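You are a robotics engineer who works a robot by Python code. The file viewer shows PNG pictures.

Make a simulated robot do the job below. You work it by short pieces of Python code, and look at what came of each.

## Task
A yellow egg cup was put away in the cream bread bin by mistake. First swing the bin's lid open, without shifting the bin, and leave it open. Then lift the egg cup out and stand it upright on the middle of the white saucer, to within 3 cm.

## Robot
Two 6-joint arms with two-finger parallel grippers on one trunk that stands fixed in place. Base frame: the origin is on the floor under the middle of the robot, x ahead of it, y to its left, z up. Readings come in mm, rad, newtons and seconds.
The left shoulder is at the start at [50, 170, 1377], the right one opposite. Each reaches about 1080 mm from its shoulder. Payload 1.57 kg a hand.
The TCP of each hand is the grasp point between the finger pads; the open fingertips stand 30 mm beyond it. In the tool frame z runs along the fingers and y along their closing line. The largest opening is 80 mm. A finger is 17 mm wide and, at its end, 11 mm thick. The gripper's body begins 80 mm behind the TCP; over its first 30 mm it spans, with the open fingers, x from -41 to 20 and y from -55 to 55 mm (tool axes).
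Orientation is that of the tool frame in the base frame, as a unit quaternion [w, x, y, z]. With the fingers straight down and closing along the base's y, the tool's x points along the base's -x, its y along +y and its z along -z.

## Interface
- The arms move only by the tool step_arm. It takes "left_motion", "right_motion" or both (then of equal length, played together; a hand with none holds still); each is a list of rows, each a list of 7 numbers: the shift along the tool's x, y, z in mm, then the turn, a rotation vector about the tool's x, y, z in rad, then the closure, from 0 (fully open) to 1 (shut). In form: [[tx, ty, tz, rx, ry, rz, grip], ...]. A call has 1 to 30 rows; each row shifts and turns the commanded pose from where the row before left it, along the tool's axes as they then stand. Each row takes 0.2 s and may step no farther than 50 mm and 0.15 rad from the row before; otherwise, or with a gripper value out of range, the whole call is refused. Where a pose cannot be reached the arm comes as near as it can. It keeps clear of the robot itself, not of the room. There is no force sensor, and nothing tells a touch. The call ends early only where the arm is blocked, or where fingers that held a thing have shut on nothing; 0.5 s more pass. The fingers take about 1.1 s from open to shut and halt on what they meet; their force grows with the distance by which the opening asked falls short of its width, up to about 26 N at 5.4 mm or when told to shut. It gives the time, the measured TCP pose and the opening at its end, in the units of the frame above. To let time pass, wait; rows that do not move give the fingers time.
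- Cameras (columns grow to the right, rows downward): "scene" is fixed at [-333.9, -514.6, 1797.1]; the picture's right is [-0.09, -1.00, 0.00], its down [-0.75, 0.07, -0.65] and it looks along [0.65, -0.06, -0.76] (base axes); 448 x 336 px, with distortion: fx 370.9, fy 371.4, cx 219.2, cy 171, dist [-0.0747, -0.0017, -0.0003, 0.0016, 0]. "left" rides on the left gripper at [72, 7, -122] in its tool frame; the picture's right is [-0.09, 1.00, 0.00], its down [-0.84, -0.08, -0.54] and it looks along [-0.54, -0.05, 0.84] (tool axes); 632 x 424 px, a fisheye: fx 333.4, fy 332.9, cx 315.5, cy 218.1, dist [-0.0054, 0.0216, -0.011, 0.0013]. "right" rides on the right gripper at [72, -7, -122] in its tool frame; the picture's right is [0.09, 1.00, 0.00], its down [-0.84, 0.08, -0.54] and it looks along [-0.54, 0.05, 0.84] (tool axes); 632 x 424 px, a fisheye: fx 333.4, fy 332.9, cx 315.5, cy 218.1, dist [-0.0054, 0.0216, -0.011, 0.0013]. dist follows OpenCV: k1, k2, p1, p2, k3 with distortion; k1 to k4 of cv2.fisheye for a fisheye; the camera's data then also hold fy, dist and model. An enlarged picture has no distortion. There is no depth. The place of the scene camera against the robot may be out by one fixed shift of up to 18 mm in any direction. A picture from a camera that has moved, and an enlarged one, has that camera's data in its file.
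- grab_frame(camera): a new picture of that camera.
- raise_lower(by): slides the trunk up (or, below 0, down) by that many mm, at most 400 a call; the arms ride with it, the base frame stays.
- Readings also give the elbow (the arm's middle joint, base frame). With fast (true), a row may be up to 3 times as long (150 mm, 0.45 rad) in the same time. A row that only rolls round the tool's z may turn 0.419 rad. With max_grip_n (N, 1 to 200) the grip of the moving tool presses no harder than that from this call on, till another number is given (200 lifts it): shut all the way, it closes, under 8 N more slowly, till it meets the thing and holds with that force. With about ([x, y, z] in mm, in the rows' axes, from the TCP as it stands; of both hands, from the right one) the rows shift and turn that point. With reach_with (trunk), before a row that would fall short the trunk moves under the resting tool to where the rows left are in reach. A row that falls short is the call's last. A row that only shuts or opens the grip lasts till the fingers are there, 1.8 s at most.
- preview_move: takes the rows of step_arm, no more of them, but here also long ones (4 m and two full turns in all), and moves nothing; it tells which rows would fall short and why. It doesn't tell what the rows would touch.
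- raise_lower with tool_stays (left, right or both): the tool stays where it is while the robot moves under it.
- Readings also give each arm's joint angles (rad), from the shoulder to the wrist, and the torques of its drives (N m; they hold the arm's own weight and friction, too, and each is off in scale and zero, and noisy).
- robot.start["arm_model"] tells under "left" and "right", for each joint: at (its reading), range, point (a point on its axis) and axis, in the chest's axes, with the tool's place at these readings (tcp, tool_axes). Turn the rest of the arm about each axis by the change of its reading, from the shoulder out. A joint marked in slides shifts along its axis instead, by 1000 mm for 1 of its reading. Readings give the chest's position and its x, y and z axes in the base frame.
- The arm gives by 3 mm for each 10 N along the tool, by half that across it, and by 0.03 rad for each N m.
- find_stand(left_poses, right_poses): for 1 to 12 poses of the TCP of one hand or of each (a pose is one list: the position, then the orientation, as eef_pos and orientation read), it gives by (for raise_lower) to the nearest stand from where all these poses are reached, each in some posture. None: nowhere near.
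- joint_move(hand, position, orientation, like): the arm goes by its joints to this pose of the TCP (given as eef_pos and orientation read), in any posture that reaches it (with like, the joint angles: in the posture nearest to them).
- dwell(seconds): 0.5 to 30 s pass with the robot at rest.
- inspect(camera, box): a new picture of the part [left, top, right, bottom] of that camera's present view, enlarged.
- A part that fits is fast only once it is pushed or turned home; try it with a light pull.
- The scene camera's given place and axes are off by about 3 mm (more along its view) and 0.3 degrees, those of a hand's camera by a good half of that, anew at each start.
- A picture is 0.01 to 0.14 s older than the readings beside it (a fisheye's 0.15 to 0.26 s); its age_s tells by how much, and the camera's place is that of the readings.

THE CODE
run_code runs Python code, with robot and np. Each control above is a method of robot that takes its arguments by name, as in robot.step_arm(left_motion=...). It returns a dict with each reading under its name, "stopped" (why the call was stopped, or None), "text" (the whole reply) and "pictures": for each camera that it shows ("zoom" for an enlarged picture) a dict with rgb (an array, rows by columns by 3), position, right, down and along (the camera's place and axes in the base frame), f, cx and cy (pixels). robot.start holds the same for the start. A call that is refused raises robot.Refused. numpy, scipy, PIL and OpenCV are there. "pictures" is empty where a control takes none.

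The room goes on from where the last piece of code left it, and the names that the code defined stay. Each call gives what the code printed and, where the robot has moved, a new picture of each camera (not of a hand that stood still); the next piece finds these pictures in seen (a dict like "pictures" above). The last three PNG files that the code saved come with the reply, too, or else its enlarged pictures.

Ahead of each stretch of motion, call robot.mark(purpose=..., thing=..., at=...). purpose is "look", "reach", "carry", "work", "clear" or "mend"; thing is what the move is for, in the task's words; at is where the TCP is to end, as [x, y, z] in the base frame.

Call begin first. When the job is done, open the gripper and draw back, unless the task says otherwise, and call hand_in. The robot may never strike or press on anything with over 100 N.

Request:
begin()

```text
The code runs in /workdir/runs/start0.
t: 0.0
left_eef_pos: [648.2, -95.0, 1156.5]
left_orientation: [0.0, 0.0, 1.0, 0.001]
left_width: 80.2
left_joint angles: [-0.415, 0.0, 0.112, 0.141, 0.0, -1.571, 0.415]
left_joint torques: [0.0, -0.01, -0.34, -0.02, 0.01, -0.03, -0.01]
left_elbow: [556.8, -51.1, 1376.1]
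right_eef_pos: [467.1, -508.5, 1155.6]
right_orientation: [0.0, 0.0, 1.0, 0.0]
right_width: 80.0
right_joint angles: [0.679, 0.0, 0.068, 0.068, 0.0, -1.571, -0.679]
right_joint torques: [0.01, -0.16, 0.01, 0.09, -0.01, 0.0, 0.01]
right_elbow: [389.8, -442.8, 1377.5]
trunk travel left (down, up): [-882.0, 88.0]
chest position: [0.4, -1.4, 1375.3]
chest axes: [[1.0, 0.0, -0.0003], [0.0, 1.0, 0.0008], [0.0003, -0.0008, 1.0]]
at 0 s; pictures: scene, right, left
```

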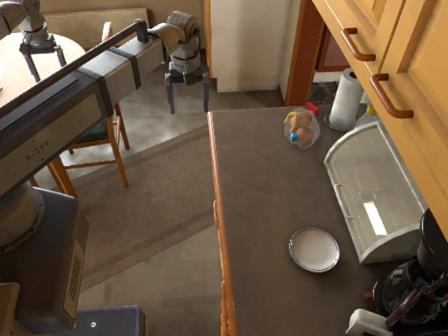

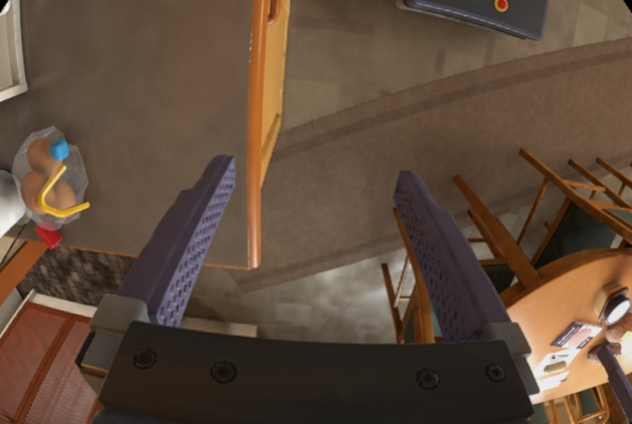

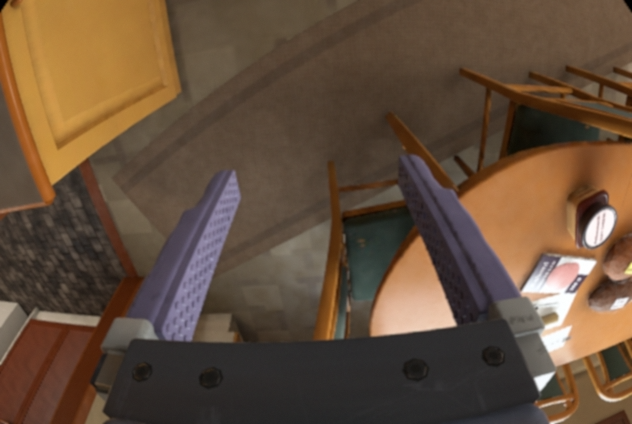

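```python
import json
s=robot.start
print(s.keys())
print(json.dumps(s['arm_model'],default=lambda o:np.asarray(o).tolist()))
for k,v in s['pictures'].items():
    print(k,{a:b for a,b in v.items() if a!='rgb'})
from PIL import Image
r=robot.inspect(camera='scene',box=[300,100,448,290]); z1=r['pictures']['zoom']; print(r['text'], z1['rgb'].shape)
r=robot.inspect(camera='scene',box=[270,200,380,290]); z2=r['pictures']['zoom']
r=robot.inspect(camera='scene',box=[180,0,448,336]); z3=r['pictures']['zoom']
```

```text
dict_keys(['stopped', 'text', 't', 'left_eef_pos', 'left_orientation', 'left_width', 'left_joint angles', 'left_joint torques', 'left_elbow', 'right_eef_pos', 'right_orientation', 'right_width', 'right_joint angles', 'right_joint torques', 'right_elbow', 'trunk travel left (down, up)', 'chest position', 'chest axes', 'pictures', 'arm_model'])
{"left": {"at": [-0.41469, 0.0, 0.11222, 0.14172, 0.0, -1.5708, 0.41469], "range": [[-1.8675, 1.8675], [0.0, 0.0], [0.0, 0.24435], [0.0, 0.24435], [-2.86234, 2.86234], [-2.00713, 2.00713], [-3.00197, 3.00197]], "point": [[49.6, 171.1, -109.4], [49.6, 171.1, 0.6], [408.6, 13.1, 0.8], [556.6, -52.0, 0.9], [556.6, -52.0, 0.9], [648.1, -92.3, 1.0], [648.1, -92.4, -64.0]], "axis": [[-0.0003, 0.0008, 1.0], [0.0, 0.0, 0.0], [0.9153, -0.4029, 0.0006], [0.9153, -0.4029, 0.0006], [-0.9153, 0.4029, -0.0006], [-0.4029, -0.9153, 0.0006], [-0.0003, 0.0008, 1.0]], "slides": [false, false, true, true, false, false, false], "tcp": [648.2, -92.5, -219.0], "tool_axes": [[-1.0, 0.0, -0.0003], [0.0, 1.0, -0.0008], [0.0003, -0.0008, -1.0]]}, "right": {"at": [0.67823, 0.0, 0.06807, 0.06754, 0.0, -1.5708, -0.67823], "range": [[-1.8675, 1.8675], [0.0, 0.0], [0.0, 0.24435], [0.0, 0.24435], [-2.86234, 2.86234], [-2.00713, 2.00713], [-3.00197, 3.00197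]], "point": [[49.6, -168.9, -109.2], [49.6, -168.9, 0.8], [320.5, -387.2, 1.1], [388.8, -442.2, 1.2], [388.8, -442.2, 1.2], [466.6, -504.9, 1.3], [466.6, -505.0, -63.7]], "axis": [[0.0003, -0.0008, -1.0], [0.0, 0.0, 0.0], [0.7787, -0.6274, 0.0008], [0.7787, -0.6274, 0.0008], [0.7787, -0.6274, 0.0008], [-0.6274, -0.7787, 0.0005], [0.0003, -0.0009, -1.0]], "slides": [false, false, true, true, false, false, false], "tcp": [466.7, -505.1, -218.8], "tool_axes": [[-1.0, 0.0, -0.0003], [0.0, 1.0, -0.0009], [0.0003, -0.0009, -1.0]]}}
scene {'position': array([-333.9, -514.6, 1797.1]), 'right': array([-0.0881, -0.9961,  0.    ]), 'down': array([-0.7548,  0.0667, -0.6525]), 'along': array([ 0.65  , -0.0575, -0.7578]), 'f': 370.9, 'cx': 219.2, 'cy': 171.0, 'fy': 371.4, 'dist': array([-0.0747, -0.0017, -0.0003,  0.0016,  0.    ]), 'model': 'radial', 'age_s': 0.074}
right {'position': array([ 394.8, -513.5, 1276.7]), 'right': array([-0.0916,  0.9957,  0.001 ]), 'down': array([0.8368, 0.0764, 0.5421]), 'along': array([ 0.5398,  0.0505, -0.8403]), 'f': 333.4, 'cx': 315.5, 'cy': 218.1, 'fy': 332.9, 'dist': array([-0.0054,  0.0216, -0.011 ,  0.0013]), 'model': 'fisheye', 'age_s': 0.23}
left {'position': array([ 576.1,  -88.6, 1279.1]), 'right': array([9.340e-02, 9.957e-01, 8.000e-04]), 'down': array([ 0.8369, -0.0789,  0.5416]), 'along': array([ 0.5393, -0.0499, -0.8406]), 'f': 333.4, 'cx': 315.5, 'cy': 218.1, 'fy': 332.9, 'dist': array([-0.0054,  0.0216, -0.011 ,  0.0013]), 'model': 'fisheye', 'age_s': 0.183}
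1.69 times; it has an f, cx and cy of its own (333, 448, 3)
at 0 s; pictures: 002_zoom.png, 003_zoom.png, 004_zoom.png
```

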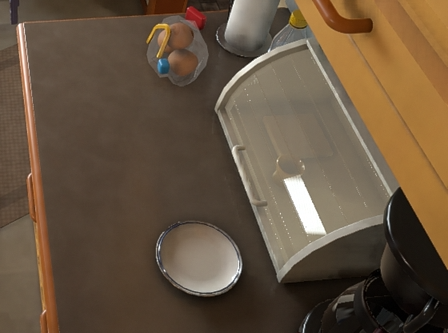

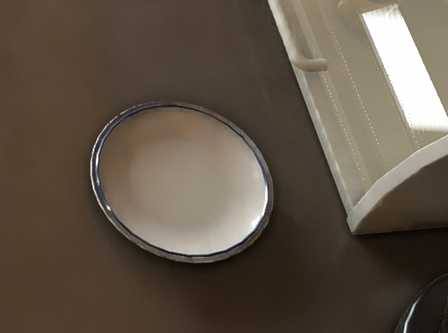

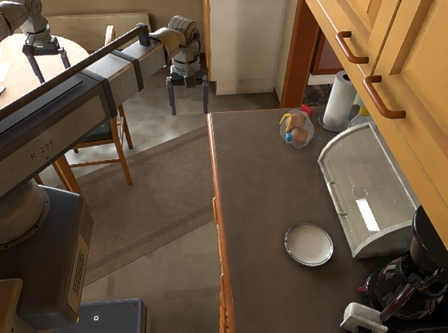

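```python
def zoom(cam,box,name=None,sc=2):
    r=robot.inspect(camera=cam,box=box); z=r['pictures']['zoom']
    if name:
        im=Image.fromarray(z['rgb']); im.resize((im.width*sc,im.height*sc),Image.BICUBIC).save(name)
    return z
za=zoom('scene',[315,115,448,270],'za.png')
zb=zoom('scene',[322,165,397,221],'zb.png')
zc=zoom('scene',[345,210,435,275],'zc.png')
for z in (za,zb,zc): print({a:b for a,b in z.items() if a!='rgb'}, z['rgb'].shape)
```

```text
{'position': array([-333.9, -514.6, 1797.1]), 'right': array([-0.0881, -0.9961,  0.    ]), 'down': array([-0.7548,  0.0667, -0.6525]), 'along': array([ 0.65  , -0.0575, -0.7578]), 'f': 771.2, 'cx': -57.1, 'cy': 119.7, 'age_s': 0.074} (333, 448, 3)
{'position': array([-333.9, -514.6, 1797.1]), 'right': array([-0.0881, -0.9961,  0.    ]), 'down': array([-0.7548,  0.0667, -0.6525]), 'along': array([ 0.65  , -0.0575, -0.7578]), 'f': 2140.1, 'cx': -595.8, 'cy': 37.2, 'age_s': 0.074} (333, 448, 3)
{'position': array([-333.9, -514.6, 1797.1]), 'right': array([-0.0881, -0.9961,  0.    ]), 'down': array([-0.7548,  0.0667, -0.6525]), 'along': array([ 0.65  , -0.0575, -0.7578]), 'f': 1735.0, 'cx': -593.4, 'cy': -176.6, 'age_s': 0.074} (333, 448, 3)
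at 0 s; pictures: za.png, zb.png, zc.png
```

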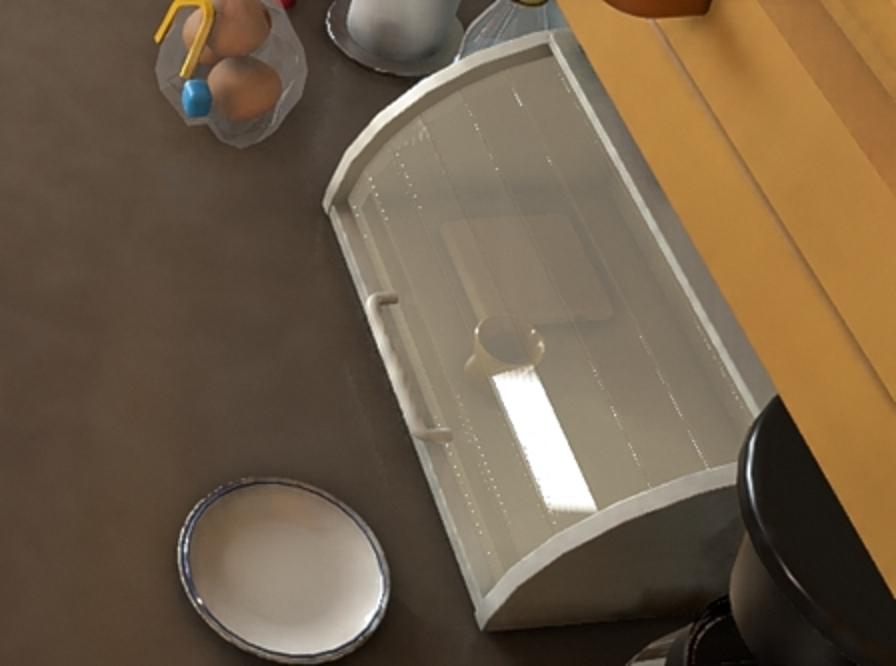

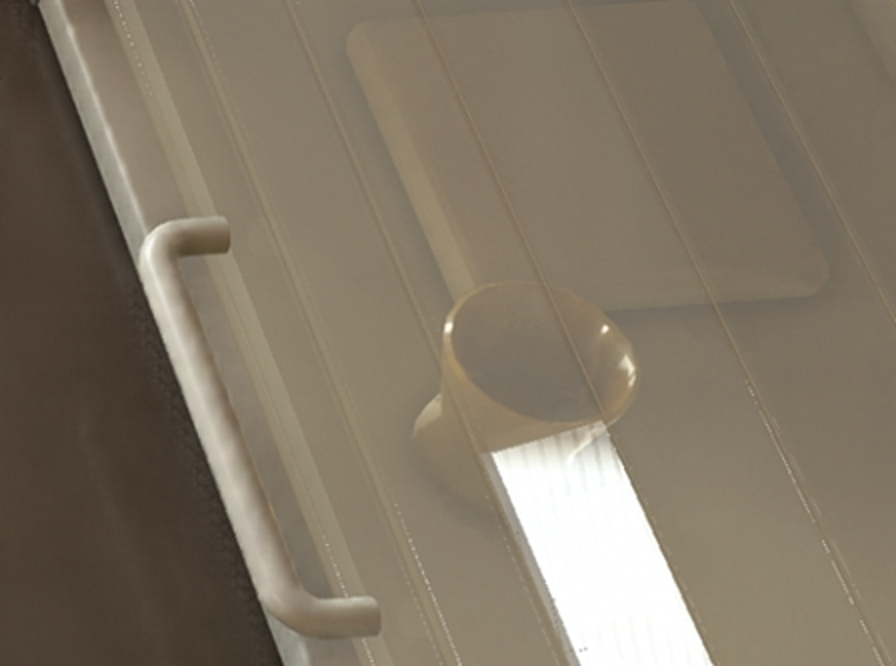

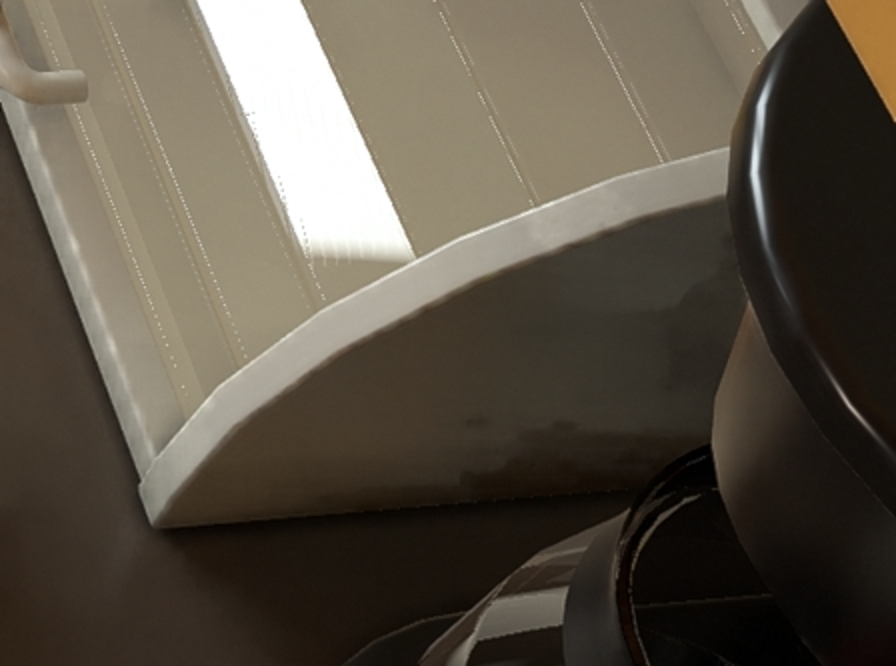

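```python
import cv2
from scipy.spatial.transform import Rotation as Rot
def ray(c,u,v):
    fx=c['f']; fy=c.get('fy',fx)
    K=np.array([[fx,0,c['cx']],[0,fy,c['cy']],[0,0,1.]])
    p=np.array([[[u,v]]],float)
    if c.get('model')=='fisheye':
        x=(u-c['cx'])/fx;y=(v-c['cy'])/fy; td=np.hypot(x,y); k=c['dist']; th=td
        for _ in range(30):
            th=td/(1+k[0]*th**2+k[1]*th**4+k[2]*th**6+k[3]*th**8)
        d=np.array([x/td*np.sin(th),y/td*np.sin(th),np.cos(th)])
    elif c.get('model')=='radial':
        q=cv2.undistortPoints(p,K,np.array(c['dist']))[0,0]; d=np.array([q[0],q[1],1])
    else: d=np.array([(u-c['cx'])/fx,(v-c['cy'])/fy,1])
    w=d[0]*np.array(c['right'])+d[1]*np.array(c['down'])+d[2]*np.array(c['along'])
    return np.array(c['position'],float), w/np.linalg.norm(w)
def proj(c,P):
    d=np.asarray(P,float)-c['position']; x=d@c['right'];y=d@c['down'];z=d@c['along']
    fx=c['f']; fy=c.get('fy',fx)
    if c.get('model')=='fisheye':
        r=np.hypot(x,y); th=np.arctan2(r,z);k=c['dist']; td=th*(1+k[0]*th**2+k[1]*th**4+k[2]*th**6+k[3]*th**8)
        return np.stack([c['cx']+fx*td*x/r,c['cy']+fy*td*y/r],-1)
    x=x/z;y=y/z
    if c.get('model')=='radial':
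        k=c['dist'];r2=x*x+y*y; s=1+k[0]*r2+k[1]*r2**2+k[4]*r2**3
        x,y=x*s+2*k[2]*x*y+k[3]*(r2+2*x*x), y*s+k[2]*(r2+2*y*y)+2*k[3]*x*y
    return np.stack([c['cx']+fx*x,c['cy']+fy*y],-1)
def tri(rays):
    A=np.zeros((3,3));b=np.zeros(3)
    for o,d in rays:
        M=np.eye(3)-np.outer(d,d);A+=M;b+=M@o
    P=np.linalg.solve(A,b)
    return P,[round(float(np.linalg.norm(np.cross(P-o,d))),1) for o,d in rays]
def onz(c,u,v,z):
    o,d=ray(c,u,v); return o+d*(z-o[2])/d[2]
def r2(c,u,v,sc=2): return ray(c,(u+.5)/sc-.5,(v+.5)/sc-.5)
def onz2(c,u,v,z,sc=2):
    o,d=r2(c,u,v,sc); return o+d*(z-o[2])/d[2]
np.set_printoptions(precision=1,suppress=True)
zr1=zoom('right',[0,0,150,112],'zr1.png')
zr2=zoom('right',[0,110,290,300],'zr2.png')
zs2=zoom('scene',[195,70,345,180],'zs2.png')
print(zr1['rgb'].shape)
```

```text
(632, 632, 3)
at 0 s; pictures: zr1.png, zr2.png, zs2.png
```

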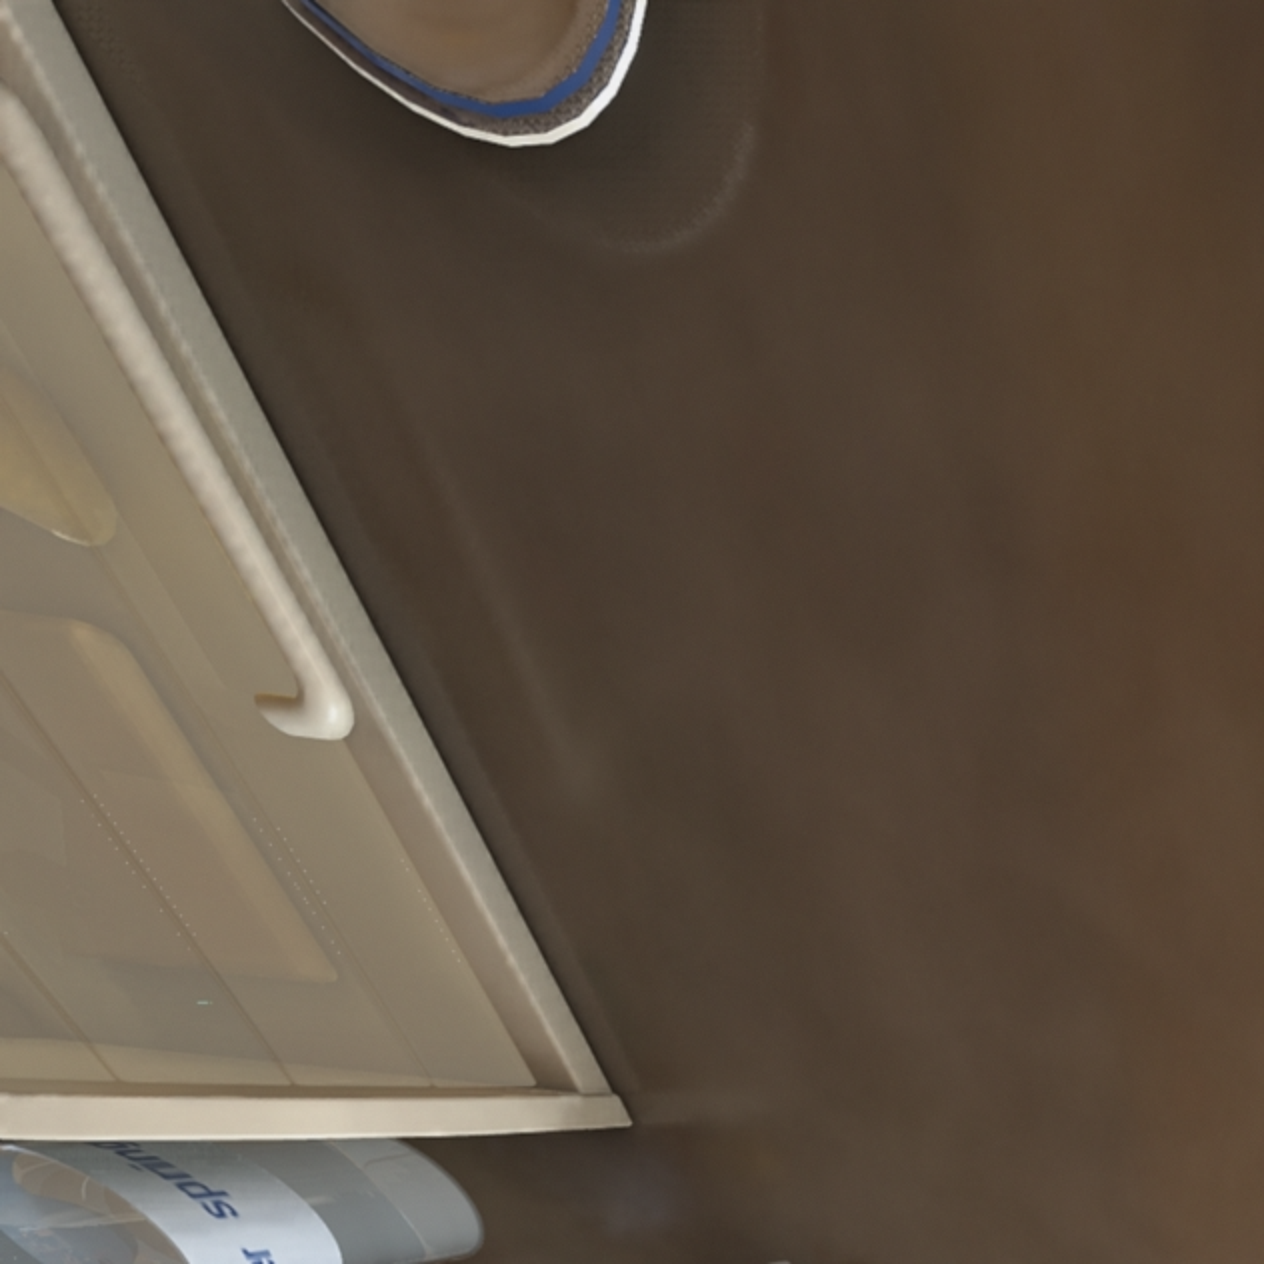

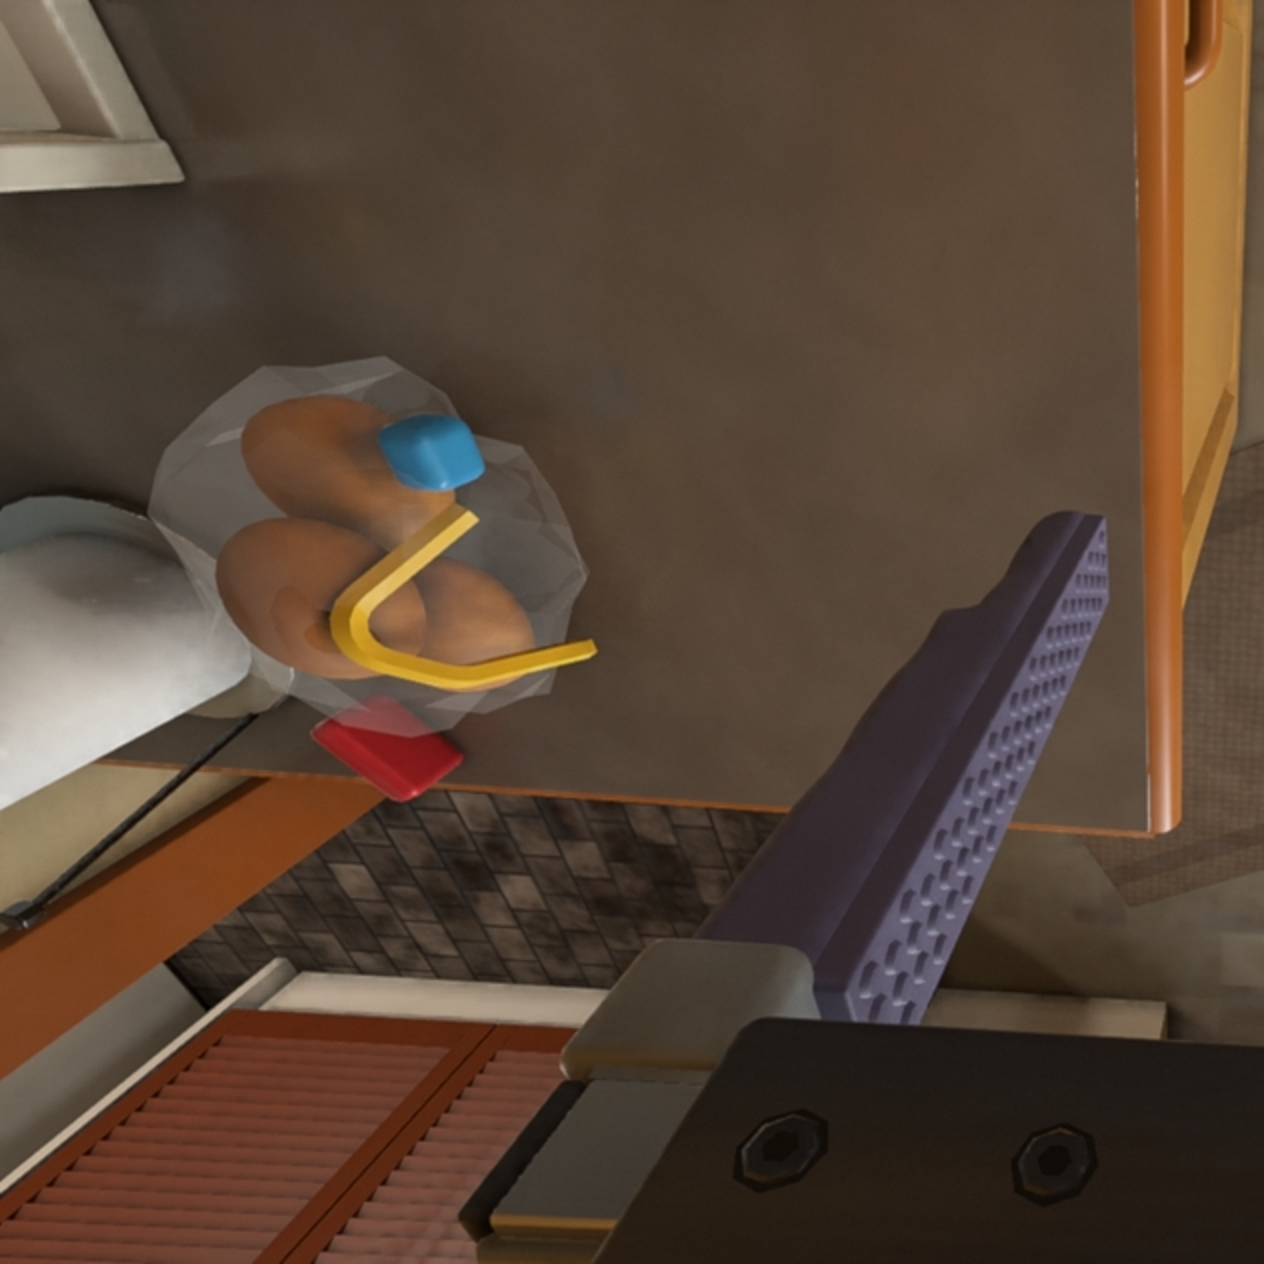

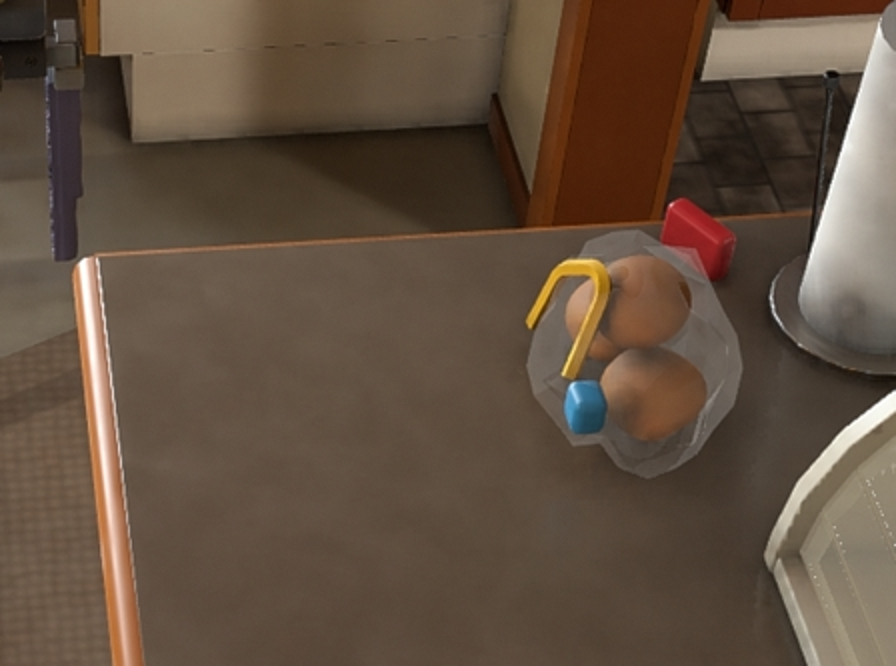

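```python
print('counter corner',tri([r2(zs2,98,257),r2(zr2,1149,831)]))
print('blue',tri([r2(zs2,586,405),r2(zr2,432,451)]))
print('yellow end1',tri([r2(zs2,569,376),r2(zr2,468,512)]))
print('yellow end2',tri([r2(zs2,531,326),r2(zr2,594,649)]))
print('bin corner outer top',tri([r2(zs2,766,557),r2(zr2,184,178)]))
print('bin corner inner',tri([r2(za,329,209),r2(zr1,610,1093)]))
print('handle far post at lid',tri([r2(zb,227,235),r2(zr1,266,712)]))
print('handle far bend',tri([r2(zb,162,245),r2(zr1,330,712)]))
for z in (900,910,920):
    print(z,onz2(zc,158,528,z),onz2(zc,630,490,z),onz2(za,283,570,z+15))
zr3=zoom('right',[0,0,330,20],'zr3.png')
zl=zoom('left',[0,130,100,230],'zl.png')
zs3=zoom('scene',[150,50,230,120],'zs3.png')
```

```text
counter corner (array([ 743.9, -582.5,  888. ]), [2.7, 2.7])
blue (array([ 536.9, -843.1,  933.6]), [1.1, 1.1])
yellow end1 (array([ 560.3, -838.3,  934.8]), [1.4, 1.4])
yellow end2 (array([ 640.2, -837.4,  902.8]), [2.4, 2.4])
bin corner outer top (array([ 457.4, -936. ,  884.6]), [1.7, 1.7])
bin corner inner (array([ 445.2, -934.5,  890.5]), [0.2, 0.2])
handle far post at lid (array([ 332.4, -948.3,  920.8]), [2.5, 2.5])
handle far bend (array([ 330.6, -929.9,  919.3]), [1.3, 1.3])
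900 [  78.3 -928.9  900. ] [   77.9 -1065.5   900. ] [ 123.9 -808.9  915. ]
910 [  73.7 -924.3  910. ] [   73.3 -1059.4   910. ] [ 118.7 -805.6  925. ]
920 [  69.1 -919.7  920. ] [   68.7 -1053.2   920. ] [ 113.6 -802.2  935. ]
at 0 s; pictures: zr3.png, zl.png, zs3.png
```

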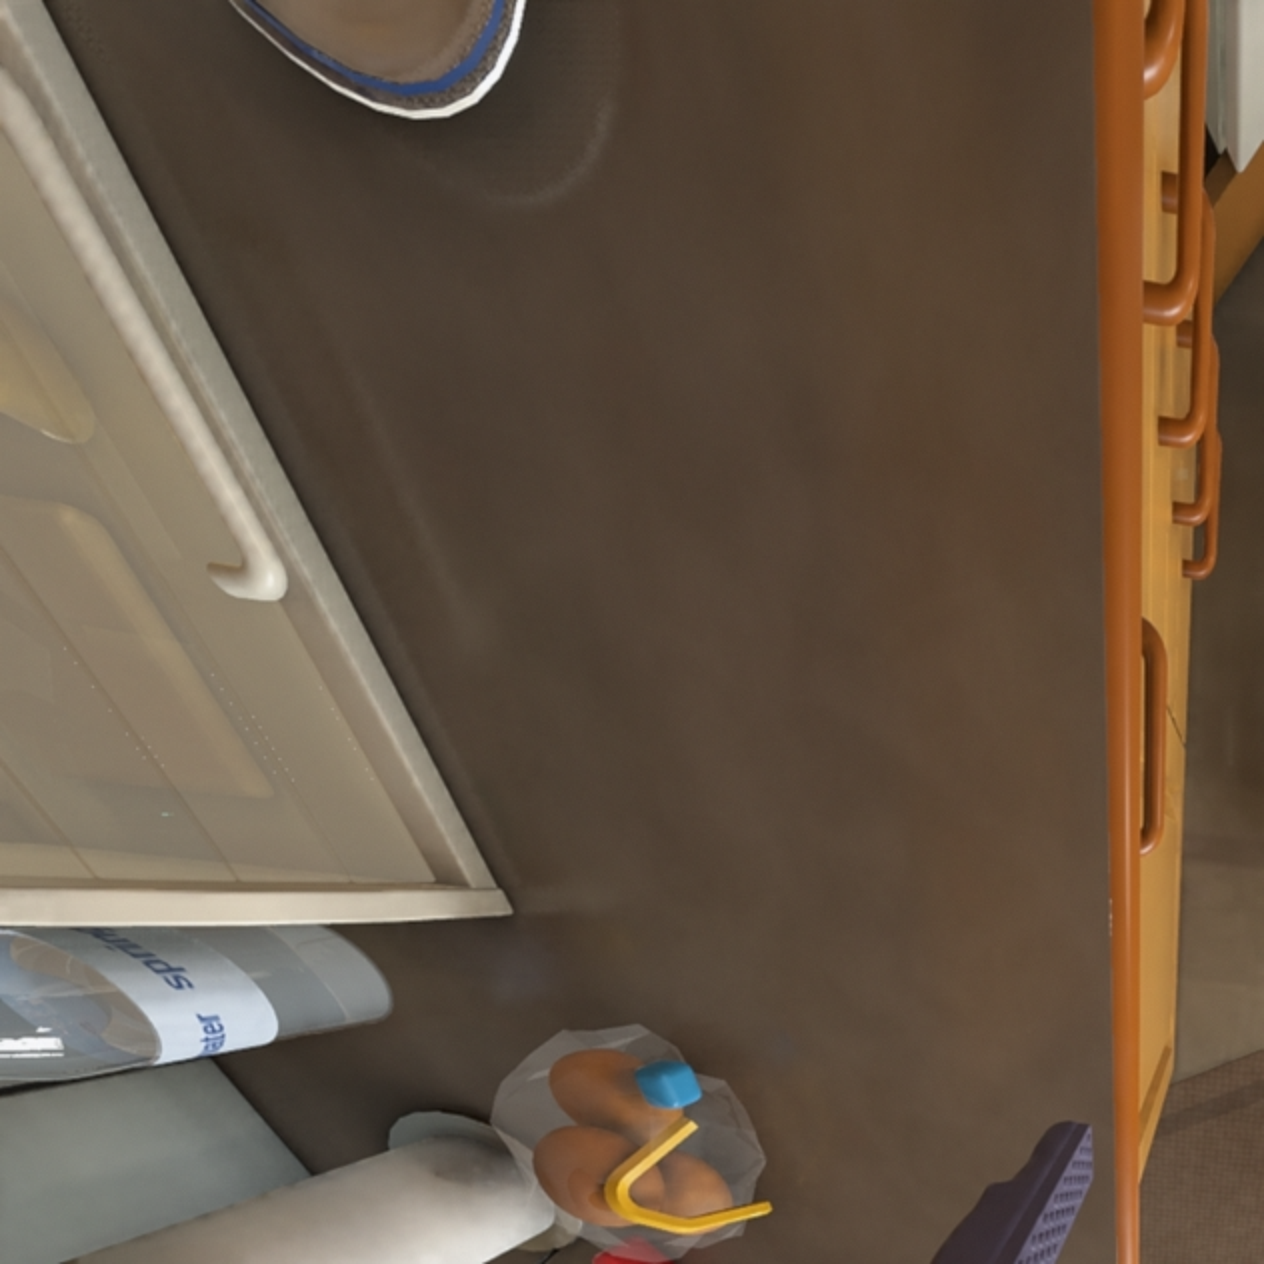

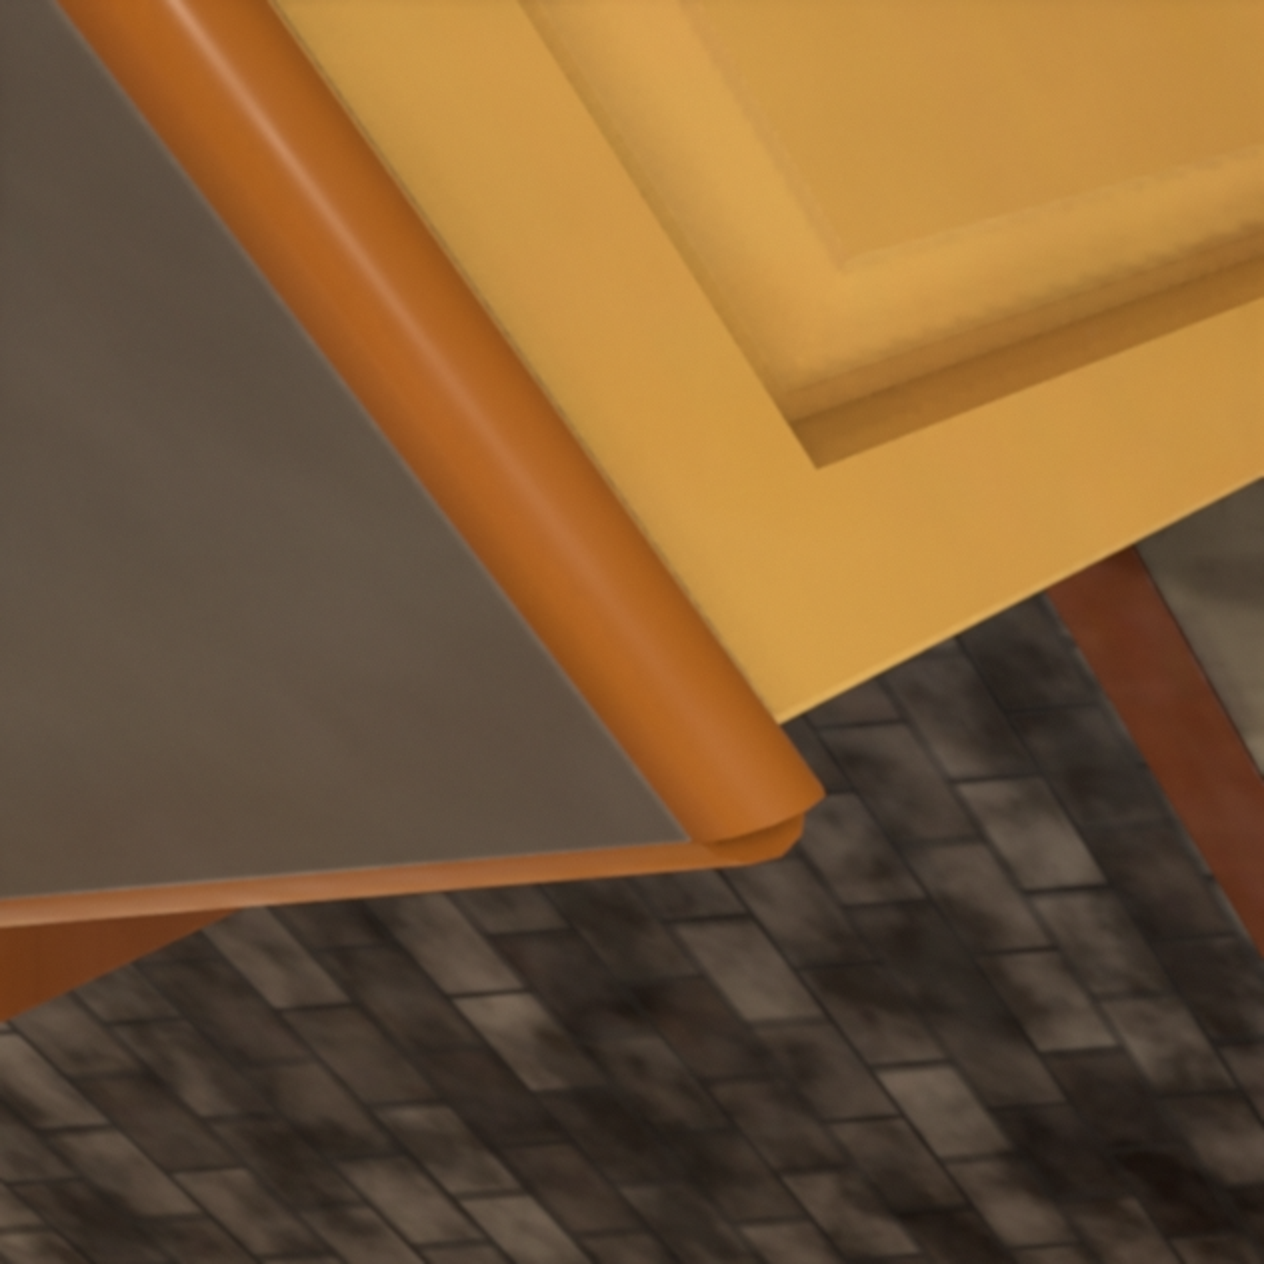

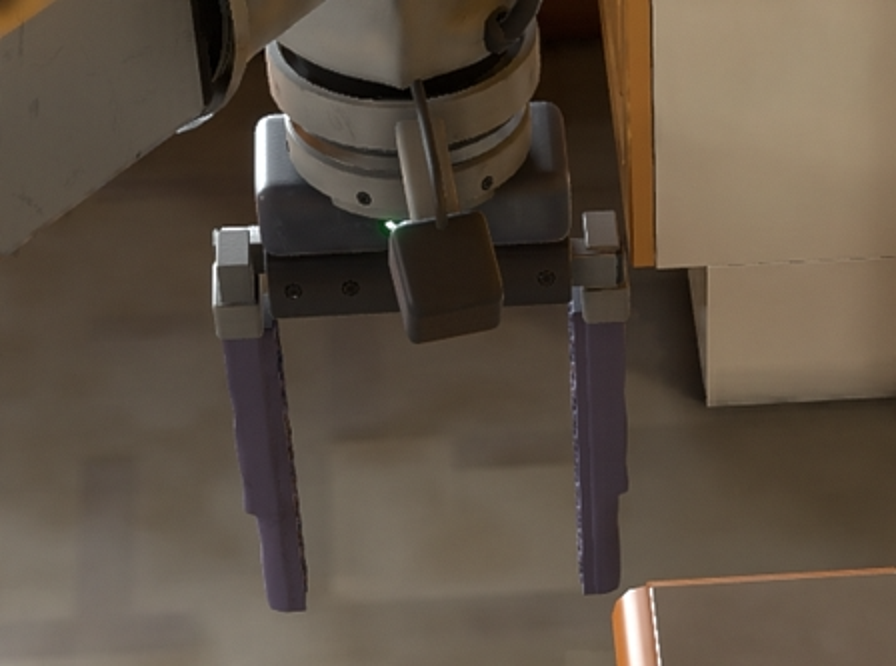

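```python
Pc,e=tri([r2(zl,690,839),r2(zr2,1149,831)]);print(Pc,e)
print('corner in zs2',proj(zs2,Pc)*2+.5,' obs 98,257; zs3',proj(zs3,Pc)*2+.5,'obs 650,587')
T=np.array(s['right_eef_pos'])
for dy in (40,-40):
    print(proj(zs3,T+[-6,dy,-30])*2+.5)
print('obs (305,610),(583,593)', zs3['f'])
zs4=zoom('scene',[0,0,90,90],'zs4.png')
T=np.array(s['left_eef_pos'])
for dy in (40,-40):
    print(proj(zs4,T+[-6,dy,-30])*2+.5)
zs5=zoom('scene',[280,0,448,130],'zs5.png')
zl2=zoom('left',[0,0,200,424],'zl2.png')
```

```text
[ 751.1 -586.1  882.6] [0.3, 0.3]
corner in zs2 [106.2 253.4]  obs 98,257; zs3 [665.1 581.3] obs 650,587
[332.1 604.2]
[603.  588.6]
obs (305,610),(583,593) 1735.2
[425.4 616.5]
[610.6 606.9]
at 0 s; pictures: zs4.png, zs5.png, zl2.png
```

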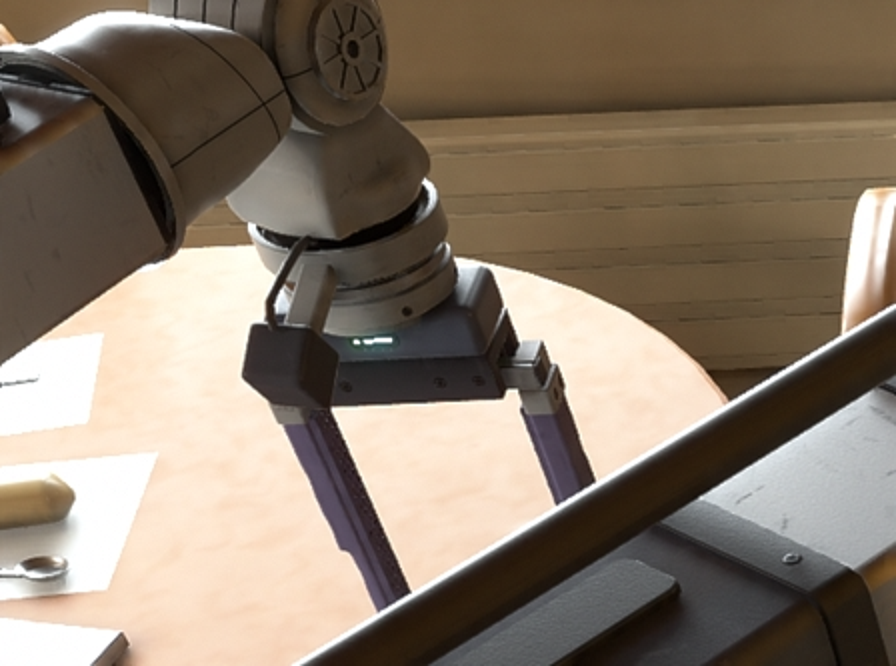

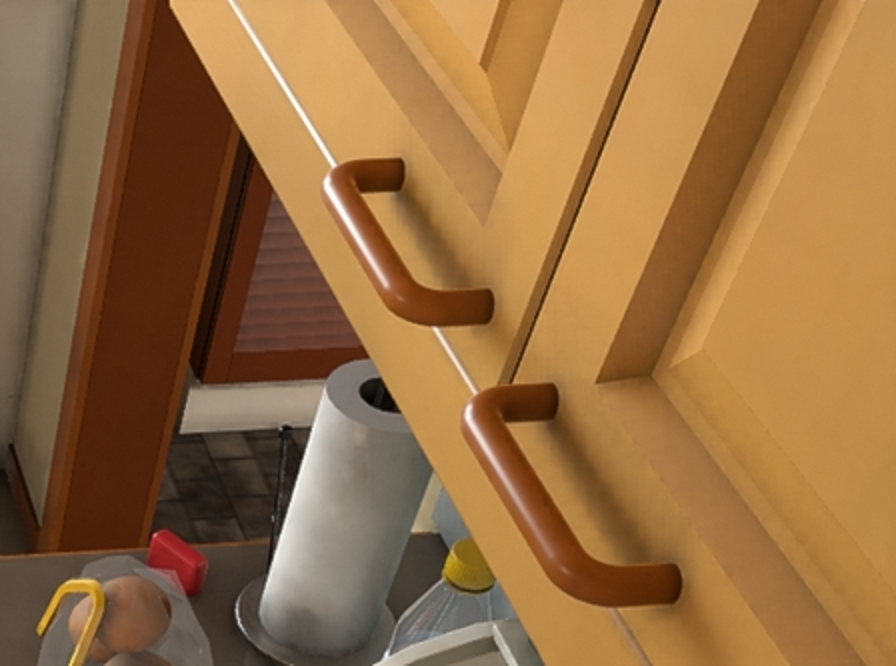

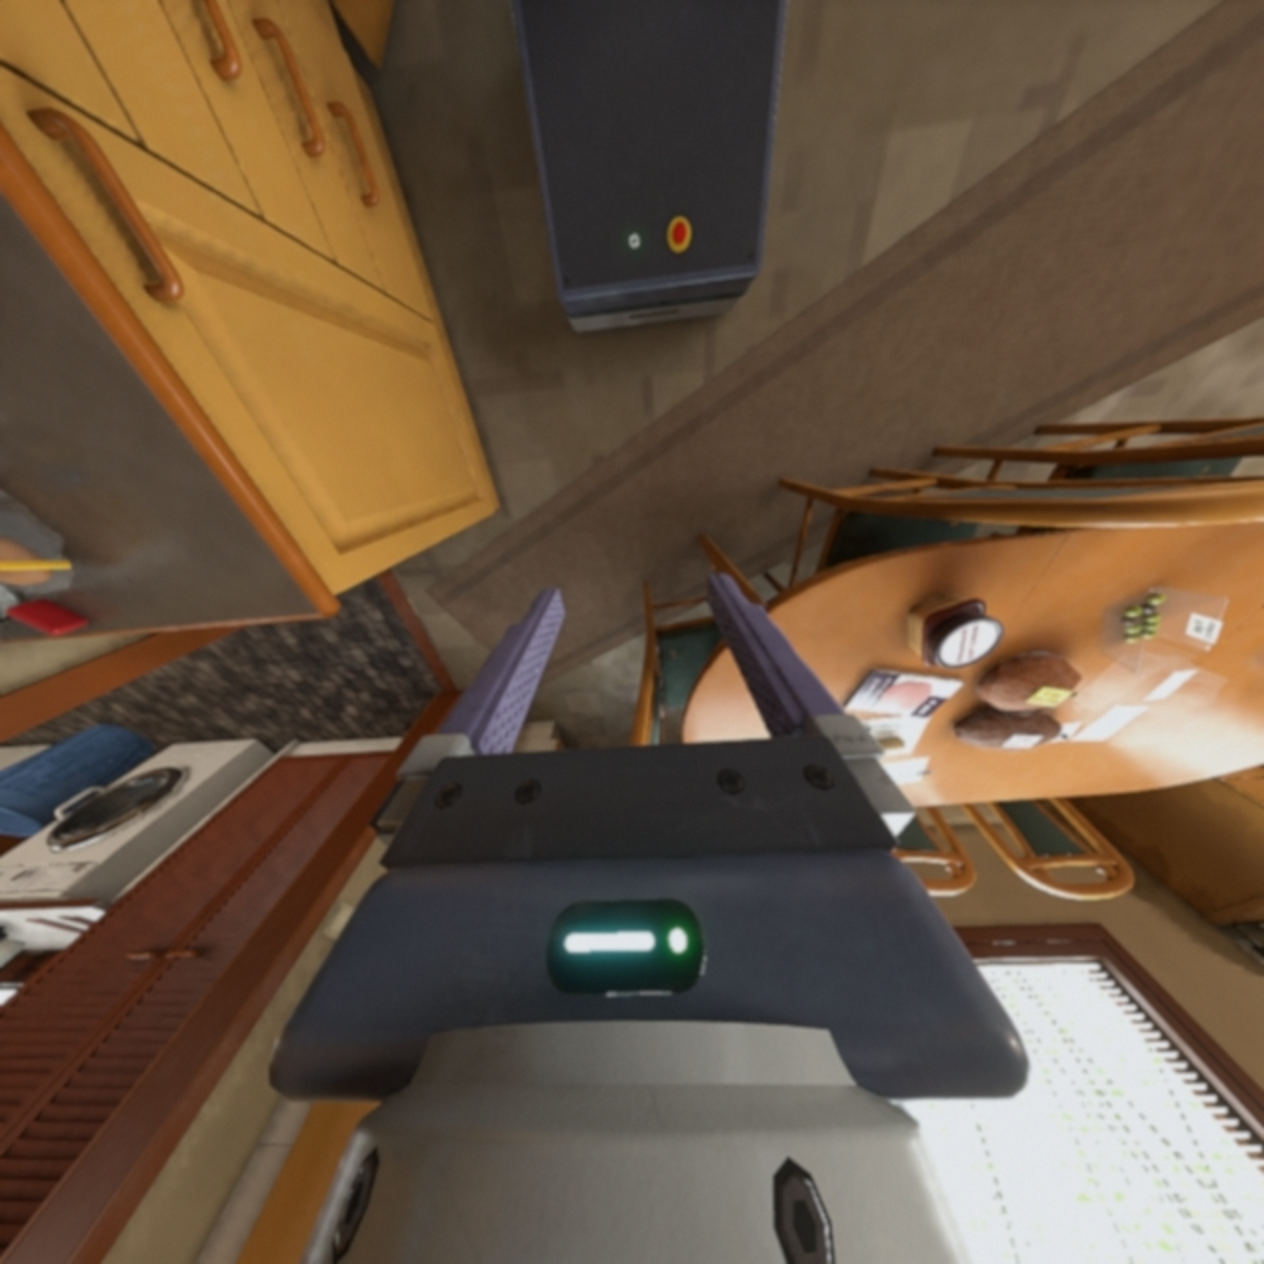

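```python
from scipy.optimize import least_squares
def sh(c,d):
    c=dict(c);c['position']=np.array(c['position'])+d;return c
T=np.array(s['right_eef_pos'])
pairs=[((zs2,586,405),(zr2,432,451)),((zs2,569,376),(zr2,468,512)),((zs2,531,326),(zr2,594,649)),((zs2,766,557),(zr2,184,178)),((zb,227,235),(zr1,266,712)),((zb,162,245),(zr1,330,712))]
def res(d):
    r=[]
    r+=list((proj(sh(zs3,d),Pc)*2+.5-[650,587])*.4)
    r+=list((proj(sh(zs3,d),T+[-6,0,-30])*2+.5-[444,601.5])*.3)
    for a,b in pairs:
        o1,d1=r2(sh(a[0],d),a[1],a[2]);o2,d2=r2(*b);n=np.cross(d1,d2);r.append((o1-o2)@n/np.linalg.norm(n))
    r+=list(d/10)
    return r
f=least_squares(res,np.zeros(3));D=f.x;print(D,f.fun)
for a,b in pairs: print(tri([r2(sh(a[0],D),a[1],a[2]),r2(*b)]))
ZC=882.5
A=onz2(sh(zc,D),158,528,ZC);B=onz2(sh(zc,D),630,490,ZC);print('near side bottom',A,B)
print('front bottom edge',onz2(zr1,57,0,ZC),onz2(zr1,610,1090,ZC),onz2(zr1,57,0,ZC+14),onz2(zr1,610,1090,ZC+14))
print('counter edge',onz2(zr3,1092,0,ZC),onz2(zr3,1116,1260,ZC))
def onplane(r,p,n):
    o,d=r;return o+d*((np.array(p)-o)@n)/(d@n)
u=(B-A)/np.linalg.norm(B-A);n=np.cross(u,[0,0,1]);print(u*100,n*100)
for p in [(155,520),(235,425),(340,340),(480,277),(635,215),(725,195)]:
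    print(onplane(r2(sh(zc,D),*p),A,n))
```

```text
[ 6.6 -6.4 -4.3] [ 0.2 -0.9  0.7 -0.1 -1.3 -0.6  1.7 -0.4  1.  -1.6  0.7 -0.6 -0.4]
(array([ 539.2, -847.2,  931.5]), [0.6, 0.6])
(array([ 563. , -842.7,  932.2]), [0.3, 0.3])
(array([ 644.4, -842.5,  898.9]), [0.8, 0.8])
(array([ 458.6, -939. ,  884.2]), [0.2, 0.2])
(array([ 333.2, -950.3,  921.6]), [0.5, 0.5])
(array([ 331.4, -932. ,  920. ]), [0.8, 0.8])
near side bottom [  91.  -941.4  882.5] [   90.6 -1080.    882.5]
front bottom edge [ 185.2 -939.9  882.5] [ 445.1 -942.7  882.5] [ 192.7 -924.8  896.5] [ 443.3 -927.5  896.5]
counter edge [ 152.4 -584.4  882.5] [ 682.2 -586.6  882.5]
[  -0.3 -100.     0. ] [-100.     0.3    0. ]
[  91.  -938.9  887.8]
[  91.  -944.7  942.6]
[  91.  -958.9  986.4]
[  90.9 -986.2 1014.5]
[   90.8 -1016.6  1040.3]
[   90.7 -1037.1  1046.9]
at 0 s; pictures: none, as the robot has not moved
```

```python
zd=zoom('scene',[318,115,393,171],'zd.png',3)
ze=zoom('scene',[352,218,427,274],'ze.png',3)
```

```text
at 0 s; pictures: zd.png, ze.png
```

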